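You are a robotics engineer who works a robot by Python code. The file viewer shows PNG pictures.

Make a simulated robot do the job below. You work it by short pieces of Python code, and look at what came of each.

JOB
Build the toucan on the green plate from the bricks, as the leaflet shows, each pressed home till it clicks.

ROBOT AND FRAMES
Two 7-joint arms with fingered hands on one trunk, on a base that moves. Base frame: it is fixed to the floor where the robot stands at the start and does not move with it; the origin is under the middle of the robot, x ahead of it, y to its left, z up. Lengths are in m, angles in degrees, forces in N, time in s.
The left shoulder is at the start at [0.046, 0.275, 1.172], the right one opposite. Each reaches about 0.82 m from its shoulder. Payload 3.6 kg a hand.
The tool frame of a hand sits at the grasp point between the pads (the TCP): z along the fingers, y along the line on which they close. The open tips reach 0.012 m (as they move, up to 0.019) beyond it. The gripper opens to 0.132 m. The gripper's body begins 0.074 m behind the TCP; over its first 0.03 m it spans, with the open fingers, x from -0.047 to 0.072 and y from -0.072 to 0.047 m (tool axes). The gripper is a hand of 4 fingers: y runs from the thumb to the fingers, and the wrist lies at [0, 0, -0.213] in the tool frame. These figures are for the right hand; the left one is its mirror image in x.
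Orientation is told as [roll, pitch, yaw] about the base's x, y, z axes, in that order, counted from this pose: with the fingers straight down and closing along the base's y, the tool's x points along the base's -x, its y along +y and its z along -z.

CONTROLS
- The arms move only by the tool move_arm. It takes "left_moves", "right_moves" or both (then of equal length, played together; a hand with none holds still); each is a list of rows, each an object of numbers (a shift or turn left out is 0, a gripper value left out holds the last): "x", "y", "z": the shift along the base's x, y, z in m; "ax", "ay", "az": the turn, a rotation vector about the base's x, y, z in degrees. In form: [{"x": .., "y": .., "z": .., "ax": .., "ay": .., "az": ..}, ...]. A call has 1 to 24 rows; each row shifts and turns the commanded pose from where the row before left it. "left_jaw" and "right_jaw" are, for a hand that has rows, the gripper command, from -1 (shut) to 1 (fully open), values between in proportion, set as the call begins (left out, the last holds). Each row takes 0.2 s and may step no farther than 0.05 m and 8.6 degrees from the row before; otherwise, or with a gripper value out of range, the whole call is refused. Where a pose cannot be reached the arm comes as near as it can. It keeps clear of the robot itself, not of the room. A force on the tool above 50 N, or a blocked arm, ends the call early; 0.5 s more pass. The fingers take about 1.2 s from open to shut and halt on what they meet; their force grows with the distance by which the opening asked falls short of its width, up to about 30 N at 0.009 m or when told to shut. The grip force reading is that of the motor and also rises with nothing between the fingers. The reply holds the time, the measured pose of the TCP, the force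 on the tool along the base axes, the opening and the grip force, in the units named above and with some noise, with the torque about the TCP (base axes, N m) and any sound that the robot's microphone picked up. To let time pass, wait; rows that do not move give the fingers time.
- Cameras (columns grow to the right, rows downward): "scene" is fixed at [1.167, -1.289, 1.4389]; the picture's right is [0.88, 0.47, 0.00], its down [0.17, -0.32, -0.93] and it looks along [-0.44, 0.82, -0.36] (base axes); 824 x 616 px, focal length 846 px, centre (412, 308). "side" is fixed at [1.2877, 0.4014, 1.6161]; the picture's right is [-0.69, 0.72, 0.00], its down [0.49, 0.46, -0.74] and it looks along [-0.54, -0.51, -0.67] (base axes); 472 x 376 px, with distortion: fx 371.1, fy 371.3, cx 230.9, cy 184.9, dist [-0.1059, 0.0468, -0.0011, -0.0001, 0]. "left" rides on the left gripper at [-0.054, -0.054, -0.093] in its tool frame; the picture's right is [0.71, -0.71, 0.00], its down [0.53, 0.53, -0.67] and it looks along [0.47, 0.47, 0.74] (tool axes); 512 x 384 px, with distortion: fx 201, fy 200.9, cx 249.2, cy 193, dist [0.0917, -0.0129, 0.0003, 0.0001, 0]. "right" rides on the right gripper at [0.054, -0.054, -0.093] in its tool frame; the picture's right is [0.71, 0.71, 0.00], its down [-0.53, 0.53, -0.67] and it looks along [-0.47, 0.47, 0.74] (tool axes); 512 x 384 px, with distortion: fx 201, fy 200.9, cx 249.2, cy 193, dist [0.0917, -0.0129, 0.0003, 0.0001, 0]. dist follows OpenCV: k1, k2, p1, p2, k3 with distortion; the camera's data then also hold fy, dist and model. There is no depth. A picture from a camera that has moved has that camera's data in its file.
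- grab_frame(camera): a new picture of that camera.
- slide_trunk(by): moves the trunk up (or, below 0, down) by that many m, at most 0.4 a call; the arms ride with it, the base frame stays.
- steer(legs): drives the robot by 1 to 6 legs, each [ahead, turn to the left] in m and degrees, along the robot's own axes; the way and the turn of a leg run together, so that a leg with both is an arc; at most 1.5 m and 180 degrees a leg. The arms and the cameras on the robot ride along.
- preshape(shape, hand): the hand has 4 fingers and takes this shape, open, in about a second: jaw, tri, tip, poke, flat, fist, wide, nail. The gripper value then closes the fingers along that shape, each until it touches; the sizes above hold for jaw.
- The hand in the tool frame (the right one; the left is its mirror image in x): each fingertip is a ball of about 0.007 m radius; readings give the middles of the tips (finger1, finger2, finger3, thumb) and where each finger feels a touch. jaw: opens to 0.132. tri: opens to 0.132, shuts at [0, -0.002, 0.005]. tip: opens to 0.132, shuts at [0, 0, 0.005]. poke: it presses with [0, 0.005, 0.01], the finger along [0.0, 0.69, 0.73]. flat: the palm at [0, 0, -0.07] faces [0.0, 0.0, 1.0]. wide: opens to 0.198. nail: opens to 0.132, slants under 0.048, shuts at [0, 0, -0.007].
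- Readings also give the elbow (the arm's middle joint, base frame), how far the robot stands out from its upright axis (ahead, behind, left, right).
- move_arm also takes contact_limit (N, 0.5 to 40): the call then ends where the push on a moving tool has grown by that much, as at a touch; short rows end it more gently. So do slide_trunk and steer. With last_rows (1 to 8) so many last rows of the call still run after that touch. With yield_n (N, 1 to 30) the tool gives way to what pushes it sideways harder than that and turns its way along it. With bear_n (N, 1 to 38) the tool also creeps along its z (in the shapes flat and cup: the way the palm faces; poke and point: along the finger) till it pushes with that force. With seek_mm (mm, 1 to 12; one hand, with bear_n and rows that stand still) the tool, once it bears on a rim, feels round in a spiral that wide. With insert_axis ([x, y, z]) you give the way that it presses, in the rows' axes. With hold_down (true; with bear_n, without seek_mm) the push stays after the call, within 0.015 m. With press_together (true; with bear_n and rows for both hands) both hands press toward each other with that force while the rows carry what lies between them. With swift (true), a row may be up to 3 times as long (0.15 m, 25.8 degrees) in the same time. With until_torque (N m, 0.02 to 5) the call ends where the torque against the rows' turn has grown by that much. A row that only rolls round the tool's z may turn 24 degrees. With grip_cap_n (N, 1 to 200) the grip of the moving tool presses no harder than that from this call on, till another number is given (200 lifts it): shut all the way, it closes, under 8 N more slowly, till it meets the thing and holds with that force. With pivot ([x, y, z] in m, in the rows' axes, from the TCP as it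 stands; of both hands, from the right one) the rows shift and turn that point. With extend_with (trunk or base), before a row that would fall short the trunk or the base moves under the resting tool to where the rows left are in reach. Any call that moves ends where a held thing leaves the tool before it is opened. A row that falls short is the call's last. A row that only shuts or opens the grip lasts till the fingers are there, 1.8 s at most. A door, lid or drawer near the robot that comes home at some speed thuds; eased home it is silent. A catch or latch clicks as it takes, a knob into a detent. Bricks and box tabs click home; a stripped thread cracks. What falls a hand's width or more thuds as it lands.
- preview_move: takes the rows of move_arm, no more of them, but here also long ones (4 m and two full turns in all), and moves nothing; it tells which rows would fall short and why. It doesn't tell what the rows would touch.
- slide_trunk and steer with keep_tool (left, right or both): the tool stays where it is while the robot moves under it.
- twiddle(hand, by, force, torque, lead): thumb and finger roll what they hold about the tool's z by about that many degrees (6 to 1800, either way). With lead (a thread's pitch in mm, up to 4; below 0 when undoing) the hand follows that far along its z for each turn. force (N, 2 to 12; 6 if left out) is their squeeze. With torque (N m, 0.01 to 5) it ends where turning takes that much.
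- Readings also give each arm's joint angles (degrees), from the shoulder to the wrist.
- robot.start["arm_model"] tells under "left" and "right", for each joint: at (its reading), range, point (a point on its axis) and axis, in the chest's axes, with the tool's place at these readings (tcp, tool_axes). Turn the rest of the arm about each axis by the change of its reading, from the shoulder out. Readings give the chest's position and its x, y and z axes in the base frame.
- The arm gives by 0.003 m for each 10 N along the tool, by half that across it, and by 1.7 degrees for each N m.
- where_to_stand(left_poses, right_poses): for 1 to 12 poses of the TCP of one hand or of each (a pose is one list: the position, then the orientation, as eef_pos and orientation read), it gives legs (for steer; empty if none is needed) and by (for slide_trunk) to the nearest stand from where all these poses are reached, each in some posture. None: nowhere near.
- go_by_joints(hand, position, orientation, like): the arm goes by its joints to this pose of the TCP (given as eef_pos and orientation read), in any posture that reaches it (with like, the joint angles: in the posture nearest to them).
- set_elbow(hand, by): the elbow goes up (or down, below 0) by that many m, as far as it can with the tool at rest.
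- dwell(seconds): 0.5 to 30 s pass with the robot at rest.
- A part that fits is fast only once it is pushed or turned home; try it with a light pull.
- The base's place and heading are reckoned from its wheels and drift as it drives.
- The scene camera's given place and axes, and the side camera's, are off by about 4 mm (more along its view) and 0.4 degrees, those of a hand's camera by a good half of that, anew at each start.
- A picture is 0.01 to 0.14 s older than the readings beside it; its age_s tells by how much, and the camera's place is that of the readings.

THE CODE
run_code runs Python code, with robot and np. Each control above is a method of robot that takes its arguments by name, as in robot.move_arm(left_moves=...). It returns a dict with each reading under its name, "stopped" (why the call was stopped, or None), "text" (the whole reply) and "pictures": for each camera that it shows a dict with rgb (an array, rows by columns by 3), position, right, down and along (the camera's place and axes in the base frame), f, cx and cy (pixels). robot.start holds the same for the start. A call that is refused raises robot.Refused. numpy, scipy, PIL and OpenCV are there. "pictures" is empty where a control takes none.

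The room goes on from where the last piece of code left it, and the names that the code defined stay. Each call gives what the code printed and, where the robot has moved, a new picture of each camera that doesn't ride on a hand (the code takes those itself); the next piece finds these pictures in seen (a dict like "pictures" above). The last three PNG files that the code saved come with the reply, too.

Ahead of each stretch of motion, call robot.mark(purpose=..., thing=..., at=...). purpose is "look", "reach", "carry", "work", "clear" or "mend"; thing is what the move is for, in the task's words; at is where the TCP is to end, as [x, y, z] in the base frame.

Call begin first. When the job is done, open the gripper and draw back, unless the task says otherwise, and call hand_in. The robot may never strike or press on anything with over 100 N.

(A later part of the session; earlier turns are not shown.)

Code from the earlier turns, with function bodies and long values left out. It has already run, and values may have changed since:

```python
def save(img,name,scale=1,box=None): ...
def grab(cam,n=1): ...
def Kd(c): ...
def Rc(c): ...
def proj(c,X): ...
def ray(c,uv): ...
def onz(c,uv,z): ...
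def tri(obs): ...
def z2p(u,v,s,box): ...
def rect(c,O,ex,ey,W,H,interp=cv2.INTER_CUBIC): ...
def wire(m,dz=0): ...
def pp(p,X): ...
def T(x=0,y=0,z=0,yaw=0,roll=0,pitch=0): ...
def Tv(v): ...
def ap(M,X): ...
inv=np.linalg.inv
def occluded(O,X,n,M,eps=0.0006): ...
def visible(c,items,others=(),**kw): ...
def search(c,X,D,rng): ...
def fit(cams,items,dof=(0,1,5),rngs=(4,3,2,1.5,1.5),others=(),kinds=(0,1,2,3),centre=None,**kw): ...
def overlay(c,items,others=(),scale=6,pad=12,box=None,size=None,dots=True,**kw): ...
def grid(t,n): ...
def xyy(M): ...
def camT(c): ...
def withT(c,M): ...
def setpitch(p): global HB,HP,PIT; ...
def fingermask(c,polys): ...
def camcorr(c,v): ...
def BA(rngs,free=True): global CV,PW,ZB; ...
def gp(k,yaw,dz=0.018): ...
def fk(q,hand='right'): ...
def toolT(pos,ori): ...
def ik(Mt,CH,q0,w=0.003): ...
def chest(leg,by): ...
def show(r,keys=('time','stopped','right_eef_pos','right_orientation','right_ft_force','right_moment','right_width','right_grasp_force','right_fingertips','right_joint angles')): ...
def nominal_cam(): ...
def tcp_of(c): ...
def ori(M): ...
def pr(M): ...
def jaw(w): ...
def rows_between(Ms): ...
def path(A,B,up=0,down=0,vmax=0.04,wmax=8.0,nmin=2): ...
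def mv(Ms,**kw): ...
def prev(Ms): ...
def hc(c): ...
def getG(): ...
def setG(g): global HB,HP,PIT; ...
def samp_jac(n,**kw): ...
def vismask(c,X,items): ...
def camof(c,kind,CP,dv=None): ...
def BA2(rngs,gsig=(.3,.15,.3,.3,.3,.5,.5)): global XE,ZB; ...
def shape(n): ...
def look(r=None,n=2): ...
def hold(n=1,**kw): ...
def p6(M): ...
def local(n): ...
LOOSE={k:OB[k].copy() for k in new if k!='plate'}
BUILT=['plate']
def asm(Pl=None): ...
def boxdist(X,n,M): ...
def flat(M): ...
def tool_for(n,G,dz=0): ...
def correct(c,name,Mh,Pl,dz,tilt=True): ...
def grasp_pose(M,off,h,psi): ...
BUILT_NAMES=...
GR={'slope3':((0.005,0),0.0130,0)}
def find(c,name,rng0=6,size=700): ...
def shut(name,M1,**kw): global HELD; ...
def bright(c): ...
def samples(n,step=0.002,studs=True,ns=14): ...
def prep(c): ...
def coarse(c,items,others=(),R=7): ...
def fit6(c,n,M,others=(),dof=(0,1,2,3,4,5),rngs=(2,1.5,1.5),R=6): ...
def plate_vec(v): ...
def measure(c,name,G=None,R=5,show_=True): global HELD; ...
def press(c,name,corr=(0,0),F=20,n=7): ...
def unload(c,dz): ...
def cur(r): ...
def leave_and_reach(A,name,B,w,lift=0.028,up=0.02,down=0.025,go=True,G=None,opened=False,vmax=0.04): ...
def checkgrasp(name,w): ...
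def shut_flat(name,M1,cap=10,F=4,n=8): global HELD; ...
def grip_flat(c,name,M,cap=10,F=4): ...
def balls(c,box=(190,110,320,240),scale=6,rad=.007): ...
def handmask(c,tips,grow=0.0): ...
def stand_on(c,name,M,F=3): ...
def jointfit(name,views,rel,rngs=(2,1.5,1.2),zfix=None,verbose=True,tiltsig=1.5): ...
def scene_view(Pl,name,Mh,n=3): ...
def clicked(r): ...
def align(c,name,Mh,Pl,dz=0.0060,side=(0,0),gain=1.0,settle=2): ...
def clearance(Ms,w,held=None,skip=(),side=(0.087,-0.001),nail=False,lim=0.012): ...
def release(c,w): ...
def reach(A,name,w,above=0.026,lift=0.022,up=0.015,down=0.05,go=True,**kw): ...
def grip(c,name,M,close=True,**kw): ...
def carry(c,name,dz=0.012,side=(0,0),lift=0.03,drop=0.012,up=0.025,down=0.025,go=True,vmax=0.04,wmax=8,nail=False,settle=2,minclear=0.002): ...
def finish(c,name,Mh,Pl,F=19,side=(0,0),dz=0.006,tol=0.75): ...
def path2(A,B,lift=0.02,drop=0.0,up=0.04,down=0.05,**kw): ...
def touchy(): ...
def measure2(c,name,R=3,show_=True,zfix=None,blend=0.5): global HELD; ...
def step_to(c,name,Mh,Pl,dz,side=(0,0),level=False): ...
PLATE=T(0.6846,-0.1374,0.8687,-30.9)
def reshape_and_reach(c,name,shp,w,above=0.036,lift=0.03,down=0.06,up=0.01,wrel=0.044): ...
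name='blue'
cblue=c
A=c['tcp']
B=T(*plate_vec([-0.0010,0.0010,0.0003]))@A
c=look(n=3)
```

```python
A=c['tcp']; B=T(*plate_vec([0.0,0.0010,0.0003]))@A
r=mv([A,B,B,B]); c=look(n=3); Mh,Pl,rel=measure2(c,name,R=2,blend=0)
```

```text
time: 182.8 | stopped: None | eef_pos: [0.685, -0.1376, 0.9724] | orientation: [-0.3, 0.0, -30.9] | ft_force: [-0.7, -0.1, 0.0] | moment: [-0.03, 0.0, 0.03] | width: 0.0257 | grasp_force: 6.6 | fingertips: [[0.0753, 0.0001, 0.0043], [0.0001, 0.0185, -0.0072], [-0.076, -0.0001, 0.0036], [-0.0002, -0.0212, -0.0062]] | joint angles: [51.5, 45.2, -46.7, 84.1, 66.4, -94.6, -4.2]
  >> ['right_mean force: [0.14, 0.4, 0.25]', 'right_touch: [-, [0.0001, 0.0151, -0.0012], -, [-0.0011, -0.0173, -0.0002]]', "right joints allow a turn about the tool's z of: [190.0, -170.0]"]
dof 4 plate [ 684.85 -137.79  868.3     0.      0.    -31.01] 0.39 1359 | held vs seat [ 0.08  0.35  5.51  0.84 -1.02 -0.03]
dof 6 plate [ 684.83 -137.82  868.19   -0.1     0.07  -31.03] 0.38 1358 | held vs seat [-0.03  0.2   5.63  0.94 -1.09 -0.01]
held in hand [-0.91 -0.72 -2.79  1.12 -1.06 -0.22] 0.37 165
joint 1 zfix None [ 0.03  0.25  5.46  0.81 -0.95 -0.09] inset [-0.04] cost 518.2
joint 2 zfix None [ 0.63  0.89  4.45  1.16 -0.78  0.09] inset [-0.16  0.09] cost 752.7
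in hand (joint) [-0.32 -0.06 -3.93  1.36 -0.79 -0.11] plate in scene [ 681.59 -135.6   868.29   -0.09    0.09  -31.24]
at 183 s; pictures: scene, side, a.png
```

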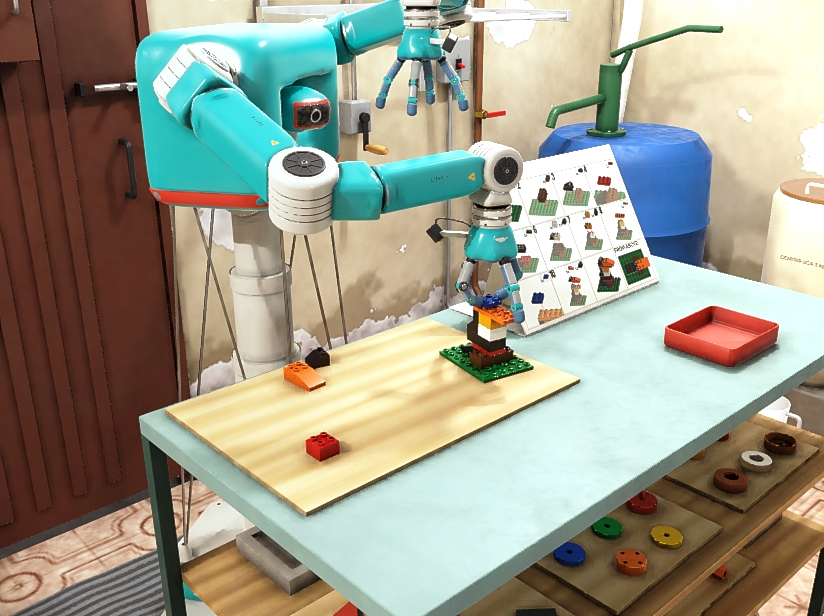

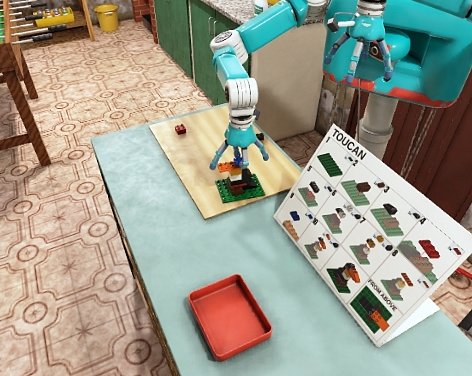

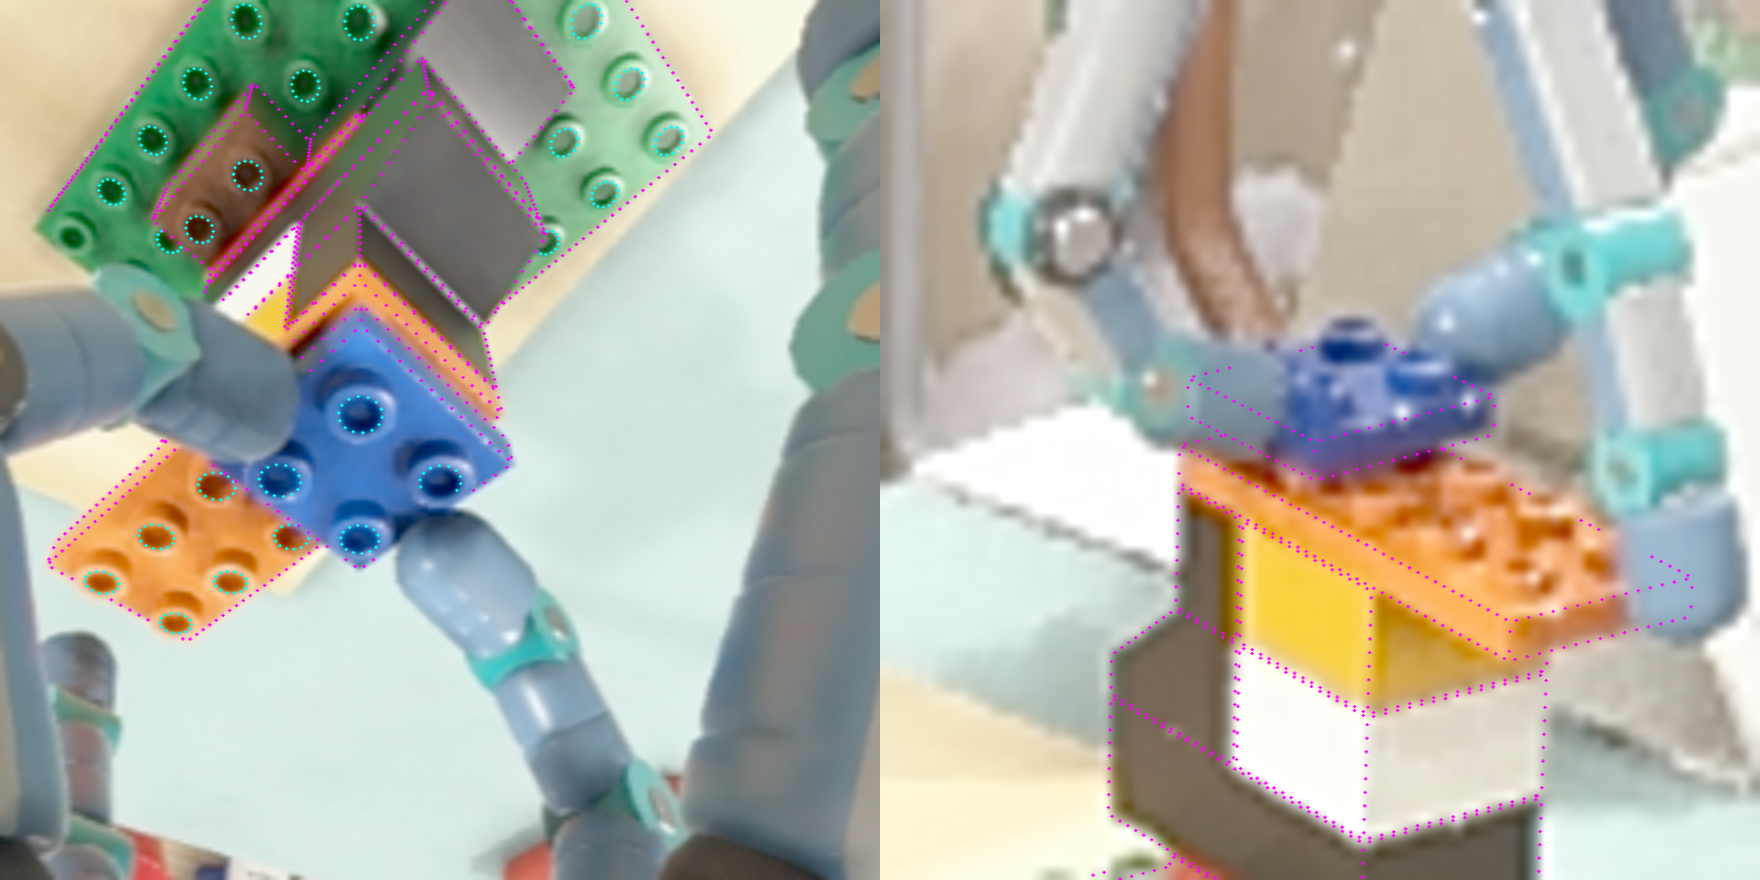

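```python
r,c=press(c,name,(-0.0003,-0.0005),F=7,n=4); Mh,Pl,rel=measure2(c,name,R=3,blend=0)
```

```text
time: 183.8 | stopped: None | eef_pos: [0.6857, -0.1374, 0.9708] | orientation: [-0.2, -0.1, -30.9] | ft_force: [-0.6, -0.8, 7.7] | moment: [0.0, 0.0, 0.01] | width: 0.0263 | grasp_force: 6.6 | fingertips: [[0.0753, 0.0001, 0.0043], [0.0001, 0.0185, -0.0072], [-0.076, -0.0001, 0.0036], [0.0006, -0.02, -0.0068]] | joint angles: [51.4, 45.2, -46.8, 83.9, 66.2, -94.4, -4.3]
  >> ['right_mean force: [-0.6, -0.64, 5.94]', 'right_touch: [-, [0.0, 0.0143, -0.0014], -, [-0.0012, -0.0155, -0.0016]]', "right joints allow a turn about the tool's z of: [190.0, -170.0]"]
dof 4 plate [ 685.03 -138.34  869.18    0.      0.    -31.21] 0.39 1331 | held vs seat [-0.03  0.26  5.12 -1.68 -0.79 -0.1 ]
dof 6 plate [ 685.01 -138.32  869.16    0.01    0.05  -31.2 ] 0.39 1331 | held vs seat [-0.1   0.26  5.14 -1.69 -0.84 -0.12]
held in hand [-1.02 -0.61 -2.18 -1.58 -0.71 -0.33] 0.34 156
joint 1 zfix None [ 0.07  0.53  4.79 -1.07 -0.62 -0.02] inset [-0.05] cost 504.0
joint 2 zfix None [ 0.82  1.24  3.72 -0.61 -1.11  0.21] inset [-0.2   0.13] cost 764.2
in hand (joint) [-0.19  0.34 -3.58 -0.48 -1.03 -0.  ] plate in scene [ 681.73 -135.95  868.47   -0.07    0.08  -31.21]
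at 184 s; pictures: scene, side, a.png
```

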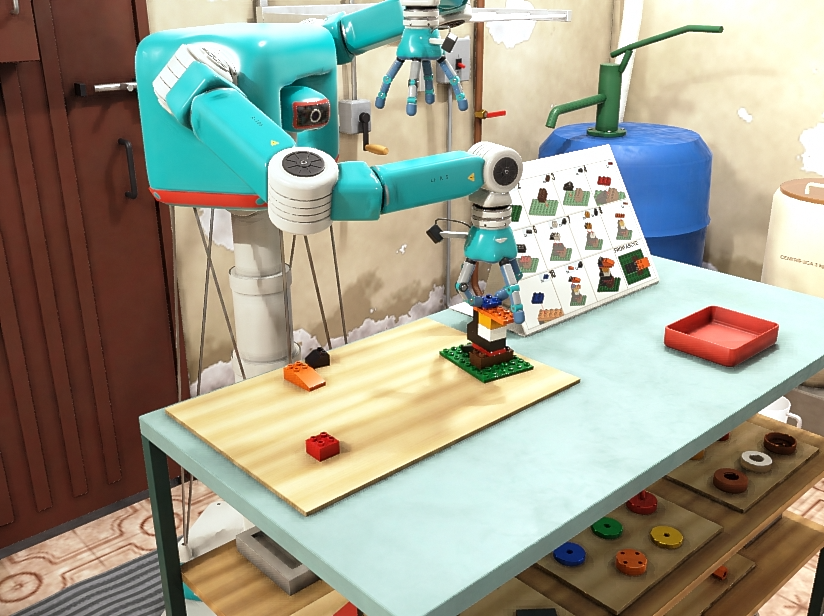

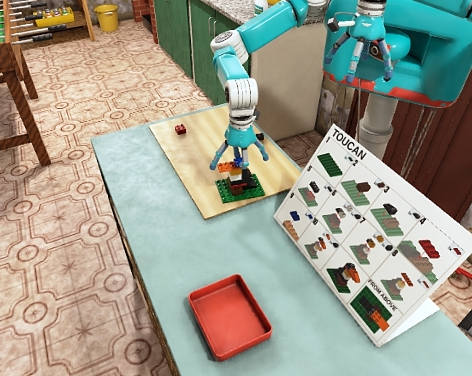

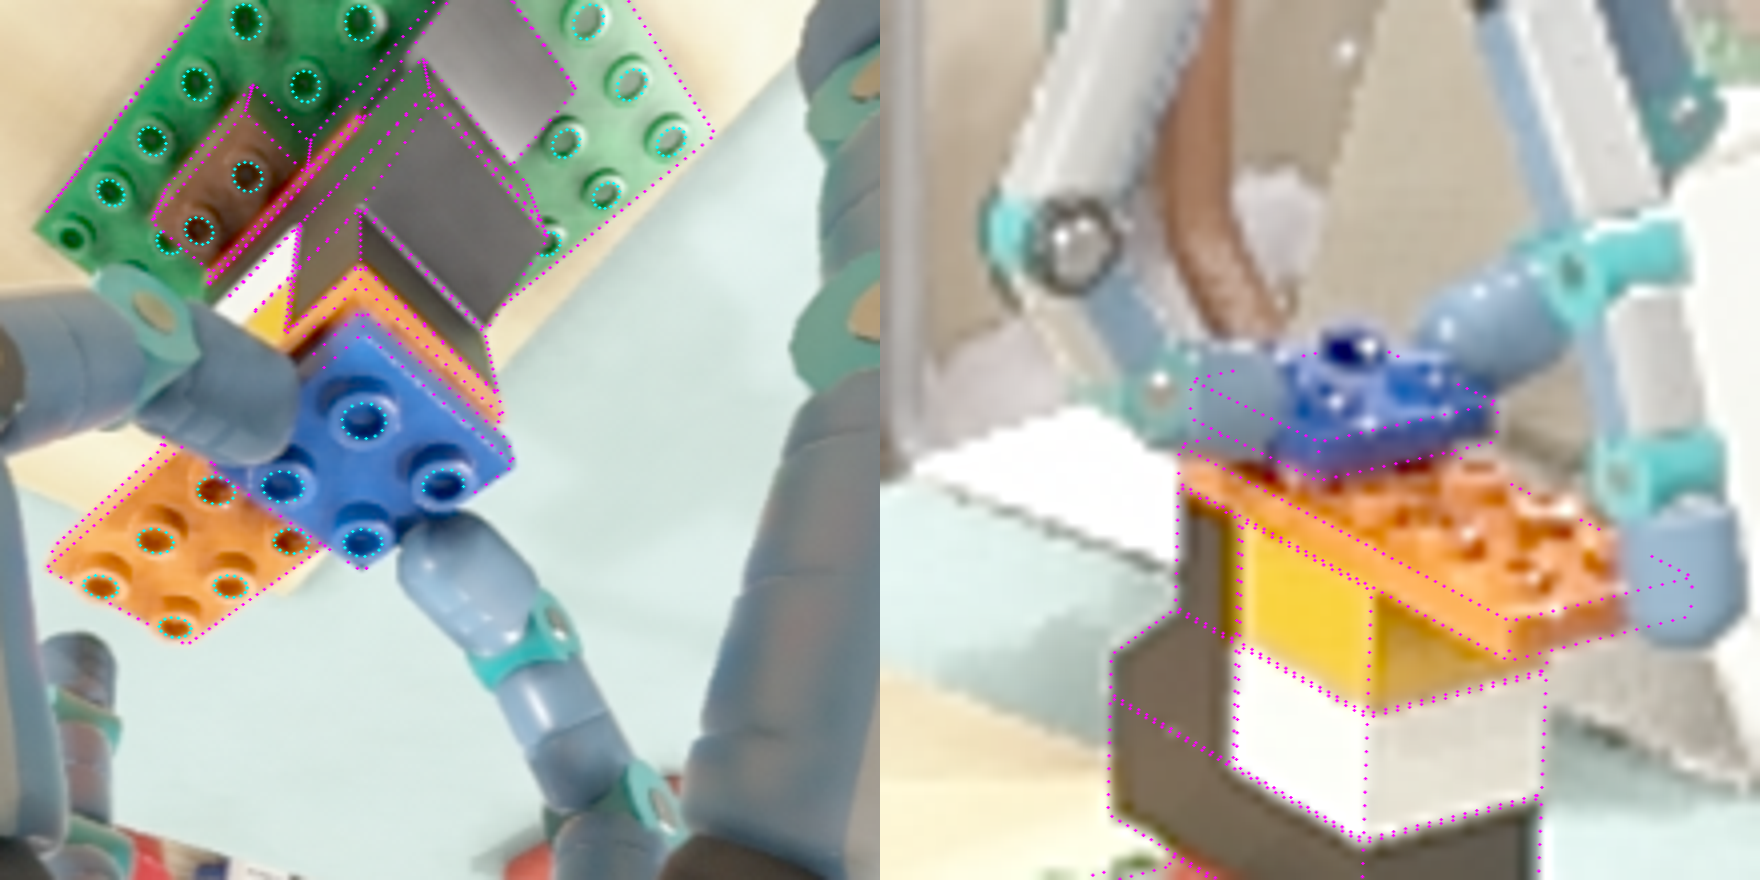

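```python
r,c=press(c,name,(-0.0004,-0.0010),F=5,n=4); Mh,Pl,rel=measure2(c,name,R=3,blend=0)
```

```text
time: 184.8 | stopped: None | eef_pos: [0.6849, -0.1385, 0.9715] | orientation: [-0.1, -0.1, -30.9] | ft_force: [0.8, 0.8, 5.4] | moment: [0.02, -0.02, 0.02] | width: 0.0261 | grasp_force: 6.8 | fingertips: [[0.0753, 0.0001, 0.0043], [0.0001, 0.0185, -0.0072], [-0.076, -0.0001, 0.0036], [0.0006, -0.02, -0.0068]] | joint angles: [51.1, 45.3, -46.7, 84.3, 66.2, -94.3, -4.2]
  >> ['right_mean force: [0.94, 0.22, 3.73]', 'right_touch: [-, [-0.0001, 0.0154, -0.0012], -, [0.0001, -0.016, -0.0009]]', "right joints allow a turn about the tool's z of: [190.0, -170.0]"]
dof 4 plate [ 683.03 -138.36  867.94    0.      0.    -31.02] 0.37 1316 | held vs seat [-0.22 -0.37  3.98 -0.64 -0.   -0.13]
dof 6 plate [ 683.01 -138.36  867.9    -0.03    0.06  -31.01] 0.38 1316 | held vs seat [-0.3  -0.41  4.02 -0.61 -0.06 -0.13]
held in hand [-1.04 -0.28 -2.59 -0.47 -0.04 -0.21] 0.33 157
joint 1 zfix None [-0.32 -0.43  4.07 -0.44 -0.05 -0.12] inset [0.] cost 471.1
joint 2 zfix None [0.29 0.24 2.96 0.08 0.01 0.06] inset [-0.11 -0.27] cost 752.7
in hand (joint) [-0.48  0.37 -3.61  0.23  0.01 -0.01] plate in scene [ 681.67 -135.02  868.21   -0.08    0.07  -31.  ]
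at 185 s; pictures: scene, side, a.png
```

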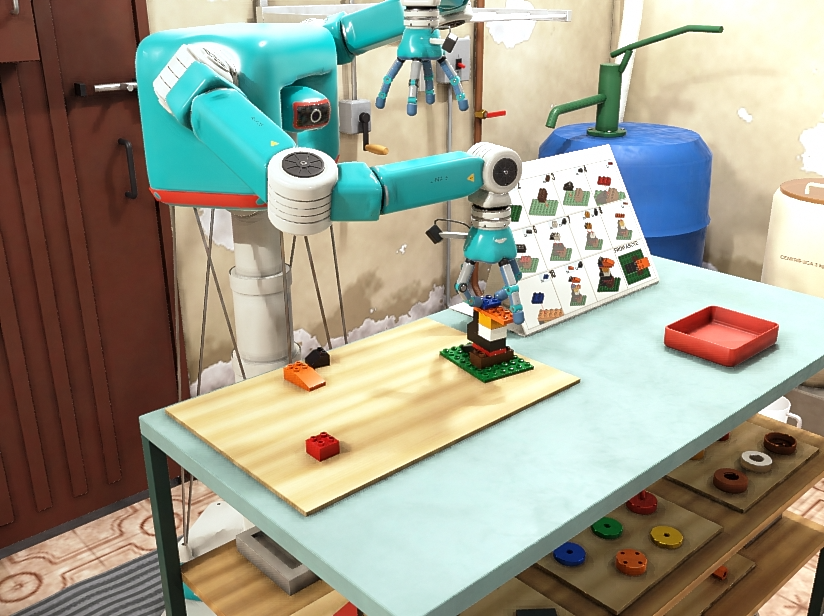

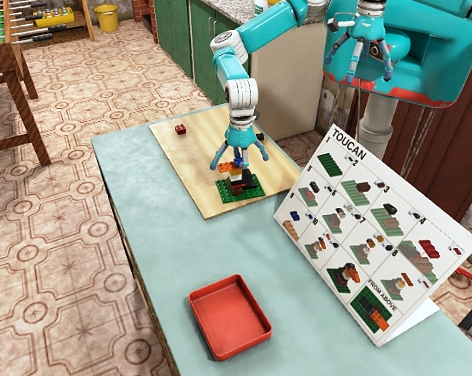

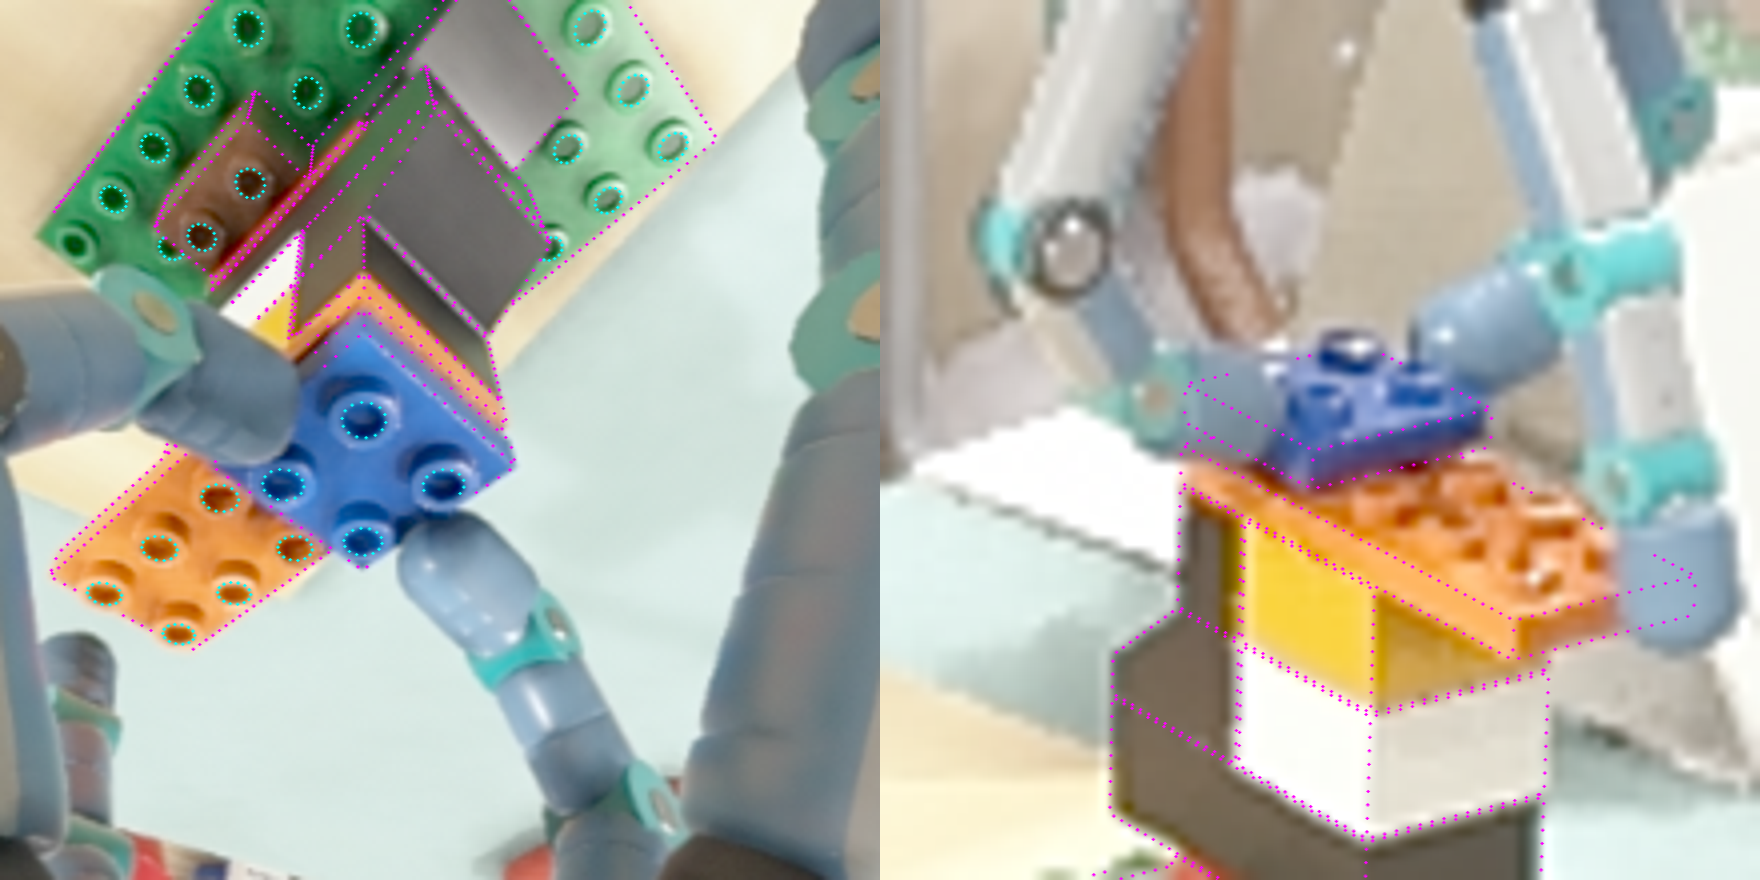

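```python
r=hold(7,bear_n=23,insert_axis=[0,0,-1],right_jaw=-1,grip_cap_n=22); c=look(n=2)
HELD=(name,inv(c['tcp'])@PLATE@local(name))
Mh,Pl,rel=measure2(c,name,R=3,blend=0)
```

```text
time: 186.4 | stopped: None | eef_pos: [0.6846, -0.1377, 0.9667] | orientation: [0.2, -0.4, -31.0] | ft_force: [-1.2, -2.7, 21.3] | moment: [-0.07, 0.02, -0.01] | width: 0.0298 | grasp_force: 22.1 | fingertips: [[0.0766, 0.0005, 0.0038], [-0.0002, 0.0203, -0.0082], [-0.0758, 0.0005, 0.0034], [0.0, -0.0205, -0.0074]] | joint angles: [50.7, 44.9, -46.9, 83.7, 65.5, -93.4, -4.5]
  >> ['right_mean force: [-0.77, -1.61, 16.69]', 'right_touch: [-, [0.0002, 0.0155, -0.0033], -, [-0.0003, -0.0155, -0.0032]]', "right joints allow a turn about the tool's z of: [200.0, -170.0]", 'heard: click']
dof 4 plate [ 683.96 -137.59  868.82    0.      0.    -30.92] 0.4 1321 | held vs seat [-0.07 -0.27  0.56 -0.97 -1.82 -0.58]
dof 6 plate [ 683.98 -137.65  868.78   -0.07   -0.06  -30.97] 0.4 1319 | held vs seat [-0.02 -0.35  0.61 -0.89 -1.76 -0.54]
held in hand [-0.77 -0.46 -0.52 -1.11 -1.42 -0.57] 0.36 159
joint 1 zfix None [ 0.2  -0.1   0.18 -0.63 -1.47 -0.51] inset [-0.07] cost 496.6
joint 2 zfix None [ 0.44  0.18 -0.25 -0.5  -1.3  -0.31] inset [-0.12  0.18] cost 774.3
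in hand (joint) [-0.33  0.06 -1.37 -0.71 -0.97 -0.34] plate in scene [ 681.44 -134.39  867.89   -0.1     0.04  -30.96]
at 186 s; pictures: scene, side, a.png
```

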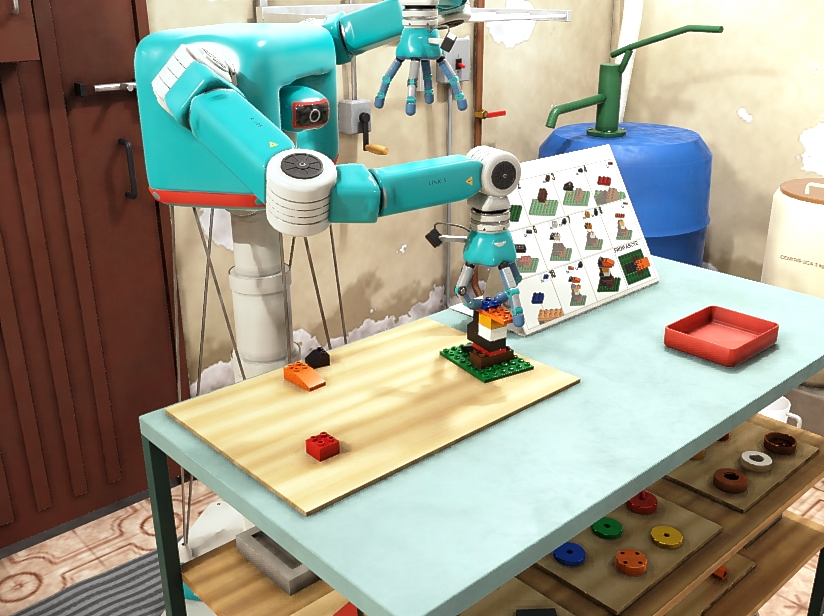

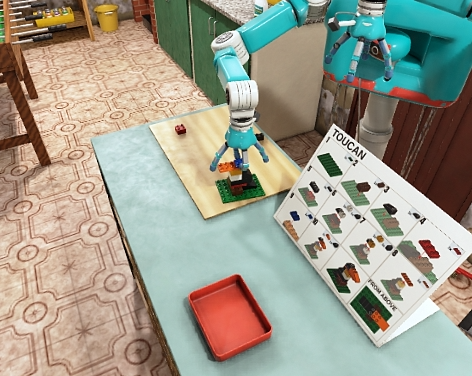

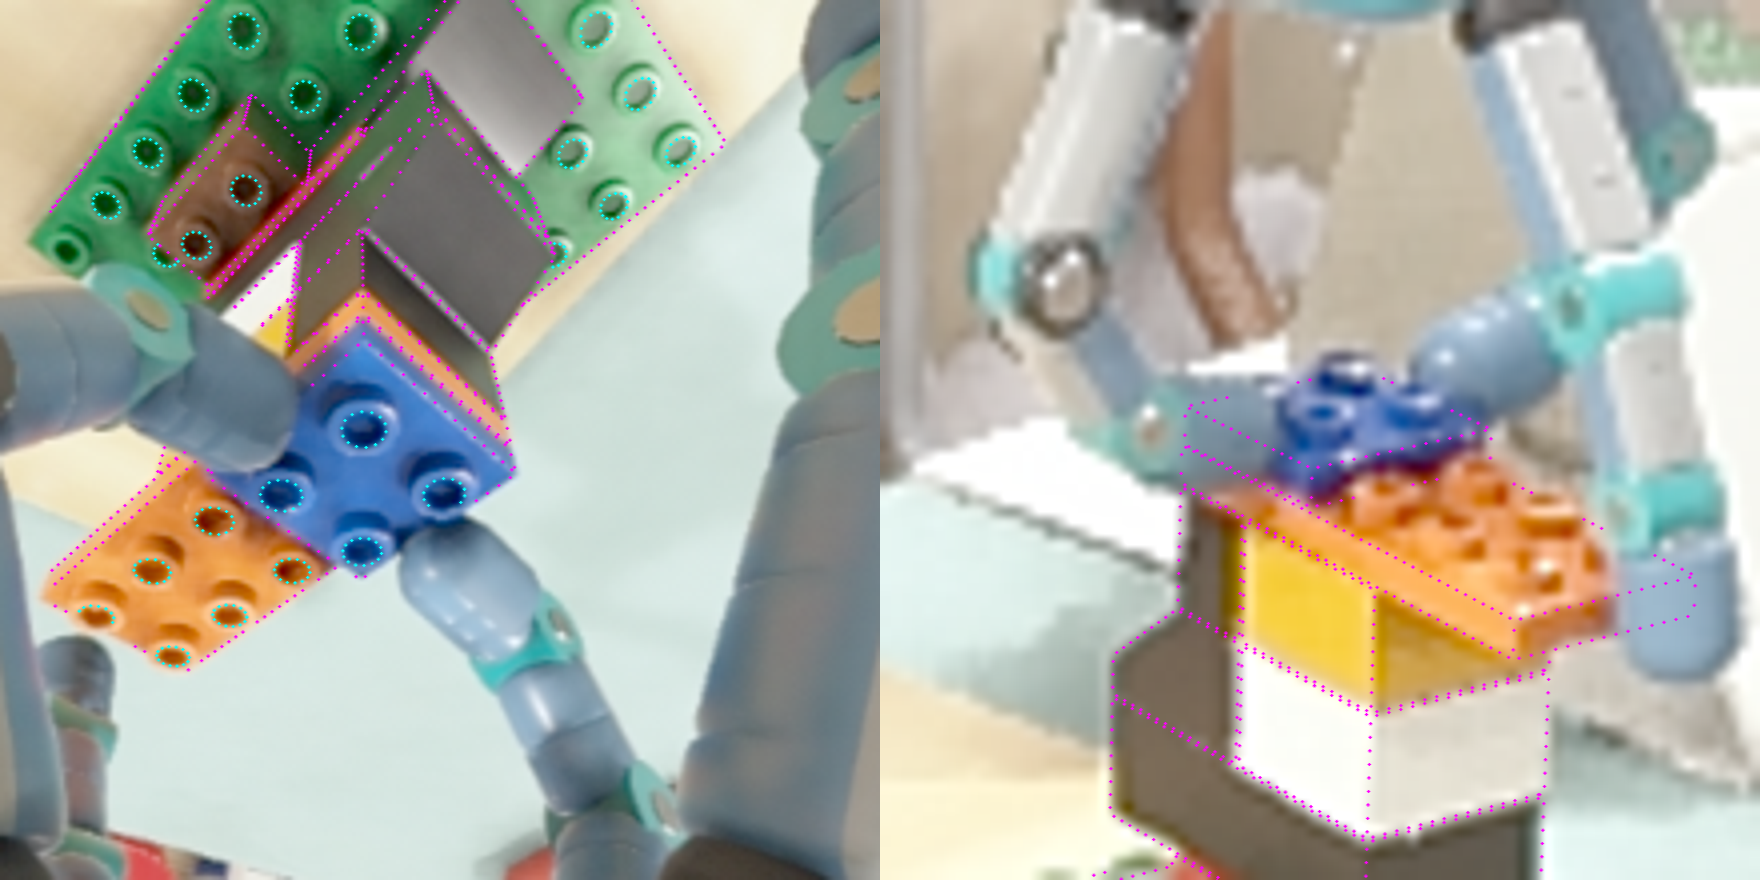

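```python
BUILT.append(name); PLATE[2,3]=0.8687; HELD=None; print(p6(PLATE))
name='beak'
GR['beak']=((-0.013,0),0.013,0)
G=checkgrasp('beak',0.048)
print(BUILT_NAMES)
Mk=find(cblue,'slopeB')
```

```text
[ 683.98 -137.64  868.7     0.      0.    -30.96]
beak [  0.4539  -0.3318   0.8883   0.       0.     -16.9528]
clearances <12mm: ['pinch-beak 7.9', 'pinch-slopeB 6.8']
clearances <12mm: ['pinch-beak 7.9', 'pinch-slopeB 6.8']
clearances <12mm: ['pinch-beak 7.9', 'pinch-slopeB 6.8']
{'brown': 'brown brick', 'slope3': 'long black slope brick', 'redp': 'red plate brick', 'black24': 'long black brick', 'slopeA': 'black slope brick', 'white': 'white brick', 'black12': 'small black brick', 'yellow': 'yellow brick', 'orangep': 'orange plate brick', 'blue': 'blue plate brick', 'beak': 'orange slope brick', 'slopeB': 'second black slope brick'}
was [ 445.89 -268.8   869.6     0.      0.     55.51] 
3dof [ 446.57 -270.09  869.01    0.      0.     55.01] 0.19 18 
4dof [ 444.85 -271.92  870.9     0.      0.     54.59] 0.2 16
at 186 s; pictures: a.png
```

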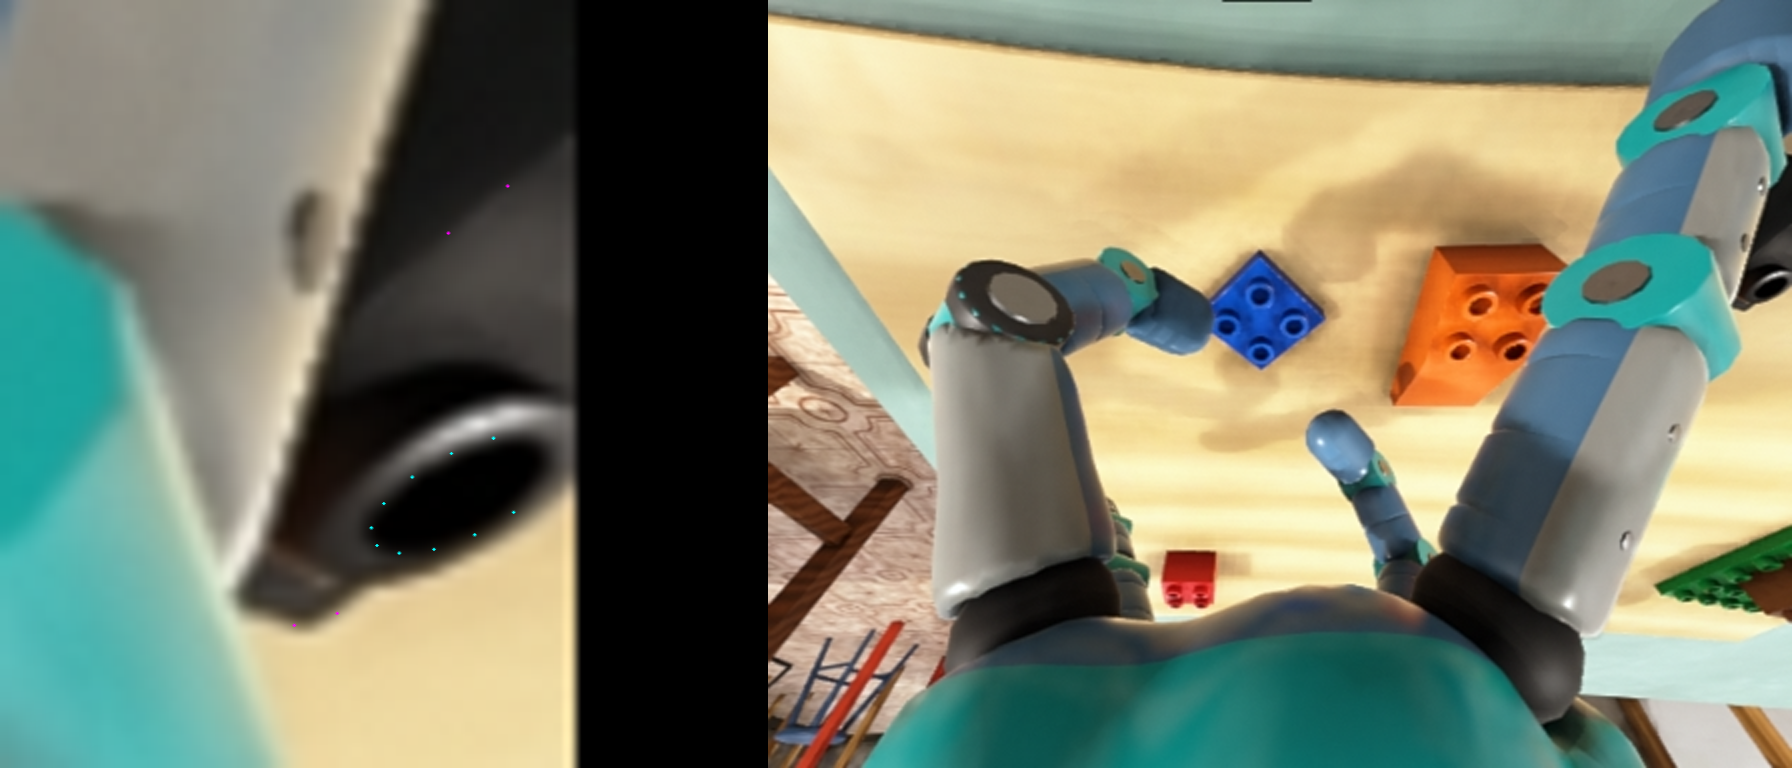

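```python
LOOSE['slopeB']=T(y=-0.002)@LOOSE['slopeB']
c=reshape_and_reach(c,'beak','tip',0.046,above=0.036,lift=0.03,down=0.06,up=0.012)
M=find(c,name)
```

```text
time: 187.3 | stopped: None | eef_pos: [0.684, -0.1385, 0.9645] | orientation: [-0.3, 0.0, -30.8] | ft_force: [-0.4, -0.4, 0.2] | moment: [0.0, 0.0, 0.01] | width: 0.0445 | grasp_force: 0.0 | fingertips: [[0.0775, 0.0008, 0.0029], [-0.0004, 0.0247, -0.0076], [-0.0788, -0.0005, 0.0021], [0.0006, -0.0262, -0.0085]] | joint angles: [50.7, 45.0, -46.9, 84.0, 65.8, -93.9, -4.3]
  >> ["right joints allow a turn about the tool's z of: [190.0, -170.0]"]
time: 188.2 | stopped: None | eef_pos: [0.6851, -0.1374, 0.9947] | orientation: [-0.2, 0.0, -30.8] | ft_force: [-0.2, 0.5, 0.8] | moment: [-0.03, -0.01, 0.01] | width: 0.0431 | grasp_force: 0.0 | fingertips: [[0.0962, 0.0002, -0.0091], [-0.0002, 0.0289, -0.0072], [-0.0967, -0.0004, -0.0087], [-0.0001, -0.028, -0.0069]] | joint angles: [52.6, 46.3, -45.4, 86.0, 67.8, -97.1, -3.3]
  >> ["right joints allow a turn about the tool's z of: [180.0, -170.0]"]
time: 189.1 | stopped: None | eef_pos: [0.6852, -0.1377, 0.9946] | orientation: [-0.3, 0.0, -30.8] | ft_force: [-0.9, 0.0, 0.1] | moment: [-0.03, -0.02, 0.01] | width: 0.1277 | grasp_force: 0.0 | fingertips: [[0.0962, 0.0002, -0.0091], [0.0001, 0.0712, 0.0041], [-0.0948, -0.0003, -0.0078], [-0.0001, -0.0713, 0.0054]] | joint angles: [52.6, 46.3, -45.4, 85.9, 67.8, -97.1, -3.4]
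clearances <12mm: ['pinch-blue 9.2']
clearances <12mm: ['pinch-blue 9.2']
clearances <12mm: ['pinch-blue 9.1']
time: 191.8 | stopped: None | eef_pos: [0.4519, -0.3331, 0.9265] | orientation: [0.3, 0.1, -17.1] | ft_force: [-0.6, 0.6, 1.7] | moment: [0.01, -0.01, -0.01] | width: 0.0449 | grasp_force: 0.0 | fingertips: [[0.0937, 0.0004, -0.0072], [0.0007, 0.0299, 0.005], [-0.0927, 0.0006, -0.0057], [-0.0002, -0.0298, 0.0042]] | joint angles: [-0.5, 89.7, -34.1, 133.7, 64.4, -65.6, -8.9]
  >> ["right joints allow a turn about the tool's z of: [210.0, -170.0]"]
reached - planned [-0.0033 -0.0026  0.0017  0.3068  0.0847 -0.1909]
was [ 466.31 -335.59  869.54    0.      0.    -16.95] 
3dof [ 465.89 -334.62  869.67    0.      0.    -17.09] 0.15 246 
4dof [ 466.   -334.55  869.43    0.      0.    -17.06] 0.15 245
at 192 s; pictures: scene, side, a.png
```

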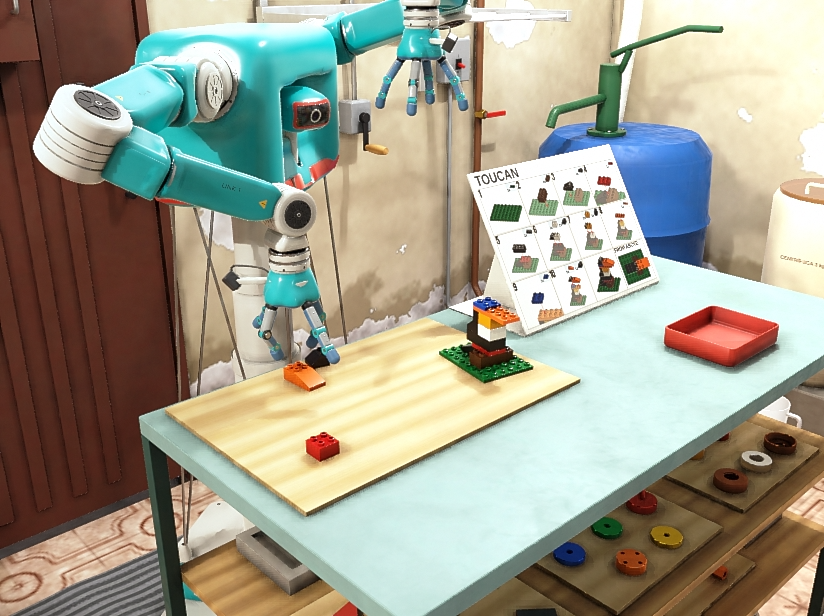

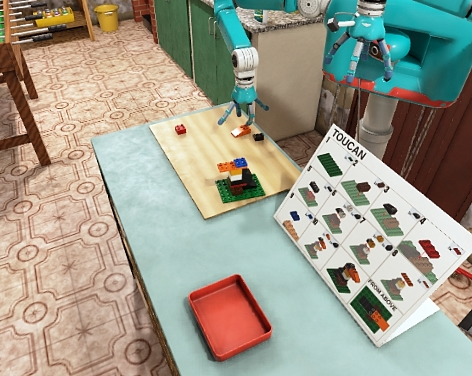

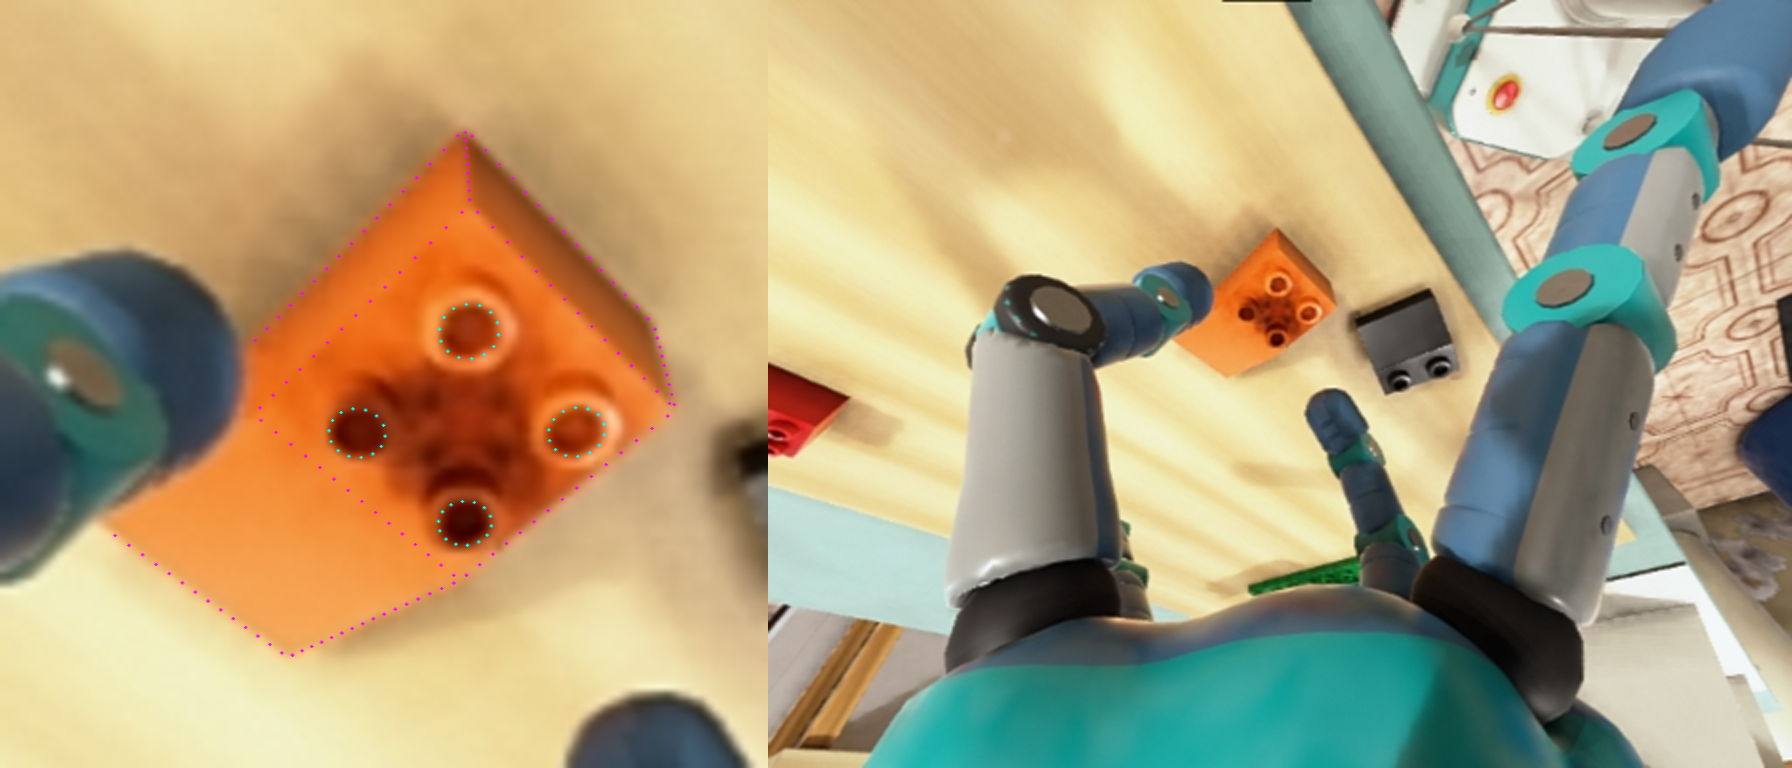

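```python
LOOSE[name]=M
LOOSE['slopeB']=find(c,'slopeB')
G=checkgrasp('beak',0.045)
c,M=grip(c,name,M)
```

```text
was [ 445.89 -270.8   869.6     0.      0.     55.51] 
3dof [ 445.79 -270.34  869.81    0.      0.     55.71] 0.23 179 
4dof [ 446.1  -269.81  868.99    0.      0.     55.61] 0.19 178
beak [  0.4536  -0.3307   0.8882   0.       0.     -17.0566]
clearances <12mm: ['pinch-beak 6.4', 'pinch-slopeB 5.9']
clearances <12mm: ['pinch-beak 6.4', 'pinch-slopeB 5.9']
clearances <12mm: ['pinch-beak 6.4', 'pinch-slopeB 5.9']
time: 193.1 | stopped: None | eef_pos: [0.4543, -0.3301, 0.8872] | orientation: [-0.3, 0.2, -17.1] | ft_force: [1.0, -0.1, 0.8] | moment: [0.04, 0.02, 0.01] | width: 0.045 | grasp_force: 0.1 | fingertips: [[0.0937, 0.0004, -0.0072], [0.0007, 0.0299, 0.005], [-0.0923, -0.0005, -0.0065], [-0.0002, -0.0298, 0.0042]] | joint angles: [1.0, 82.1, -38.3, 128.5, 58.6, -67.6, -10.1]
  >> ["right joints allow a turn about the tool's z of: [230.0, -170.0]"]
tool vs wanted (tool axes) [-1.11 -0.09  0.37  0.35  0.3   0.03] 0.23 313
time: 194.6 | stopped: None | eef_pos: [0.4544, -0.3303, 0.8875] | orientation: [-0.4, 0.2, -17.1] | ft_force: [0.5, 0.1, -0.6] | moment: [0.01, 0.01, 0.01] | width: 0.028 | grasp_force: 29.7 | fingertips: [[0.0874, 0.0001, -0.002], [0.0005, 0.0185, 0.0051], [-0.0867, 0.0003, -0.002], [-0.0003, -0.0187, 0.0039]] | joint angles: [1.0, 82.1, -38.3, 128.5, 58.5, -67.6, -10.1]
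  >> ['right_mean force: [-0.09, -0.14, 0.24]', 'right_touch: [-, [0.0001, 0.0142, 0.005], -, [-0.0005, -0.016, 0.0033]]', "right joints allow a turn about the tool's z of: [230.0, -170.0]"]
in hand [ 11.83   0.05 -17.27   0.05  -0.12   0.06] 0.18 227
at 195 s; pictures: scene, side, a.png
```

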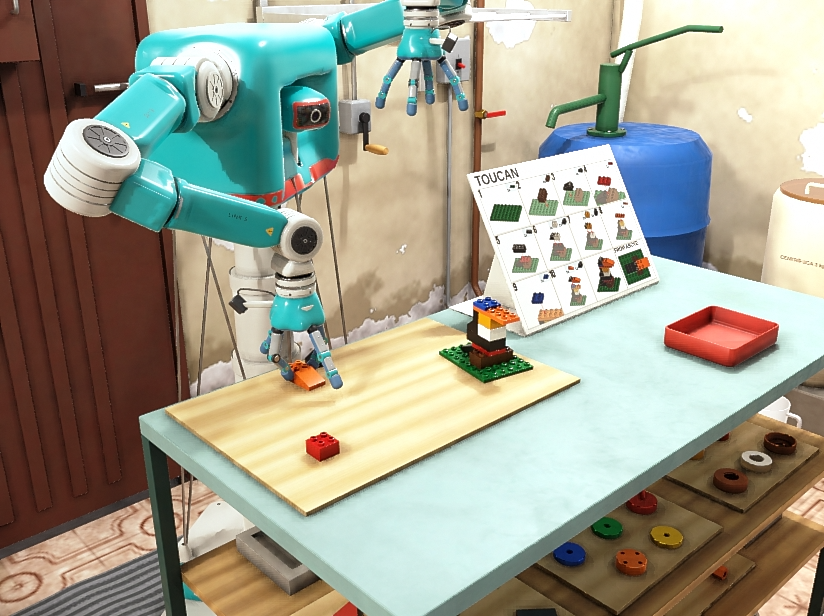

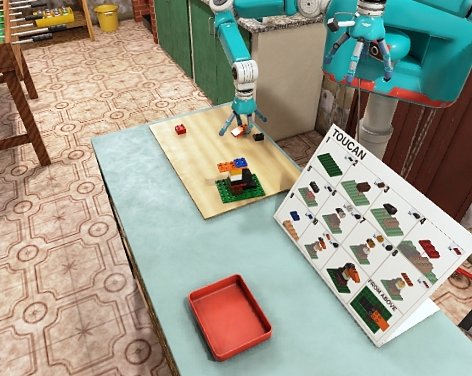

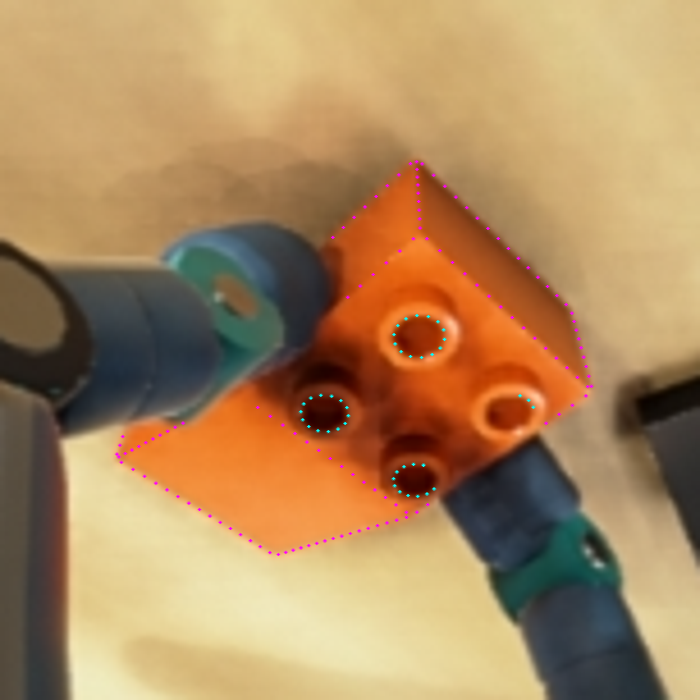

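```python
carry(c,name,dz=0.013,side=(0.003,0),lift=0.025,drop=0.0,up=0.07,down=0.06,go=False)
```

```text
rows 12 [  0.7175  -0.1578   0.995    0.       0.     -31.0198]
clearances <12mm: ['held-orangep 9.2', 'held-blue 4.7']
every row is in reach
right fingertips at the last pose, as now bent (base frame): [[0.643, -0.112, 0.995], [0.727, -0.14, 0.989], [0.792, -0.201, 0.996], [0.708, -0.173, 0.99]]
at 195 s; pictures: scene, side
```

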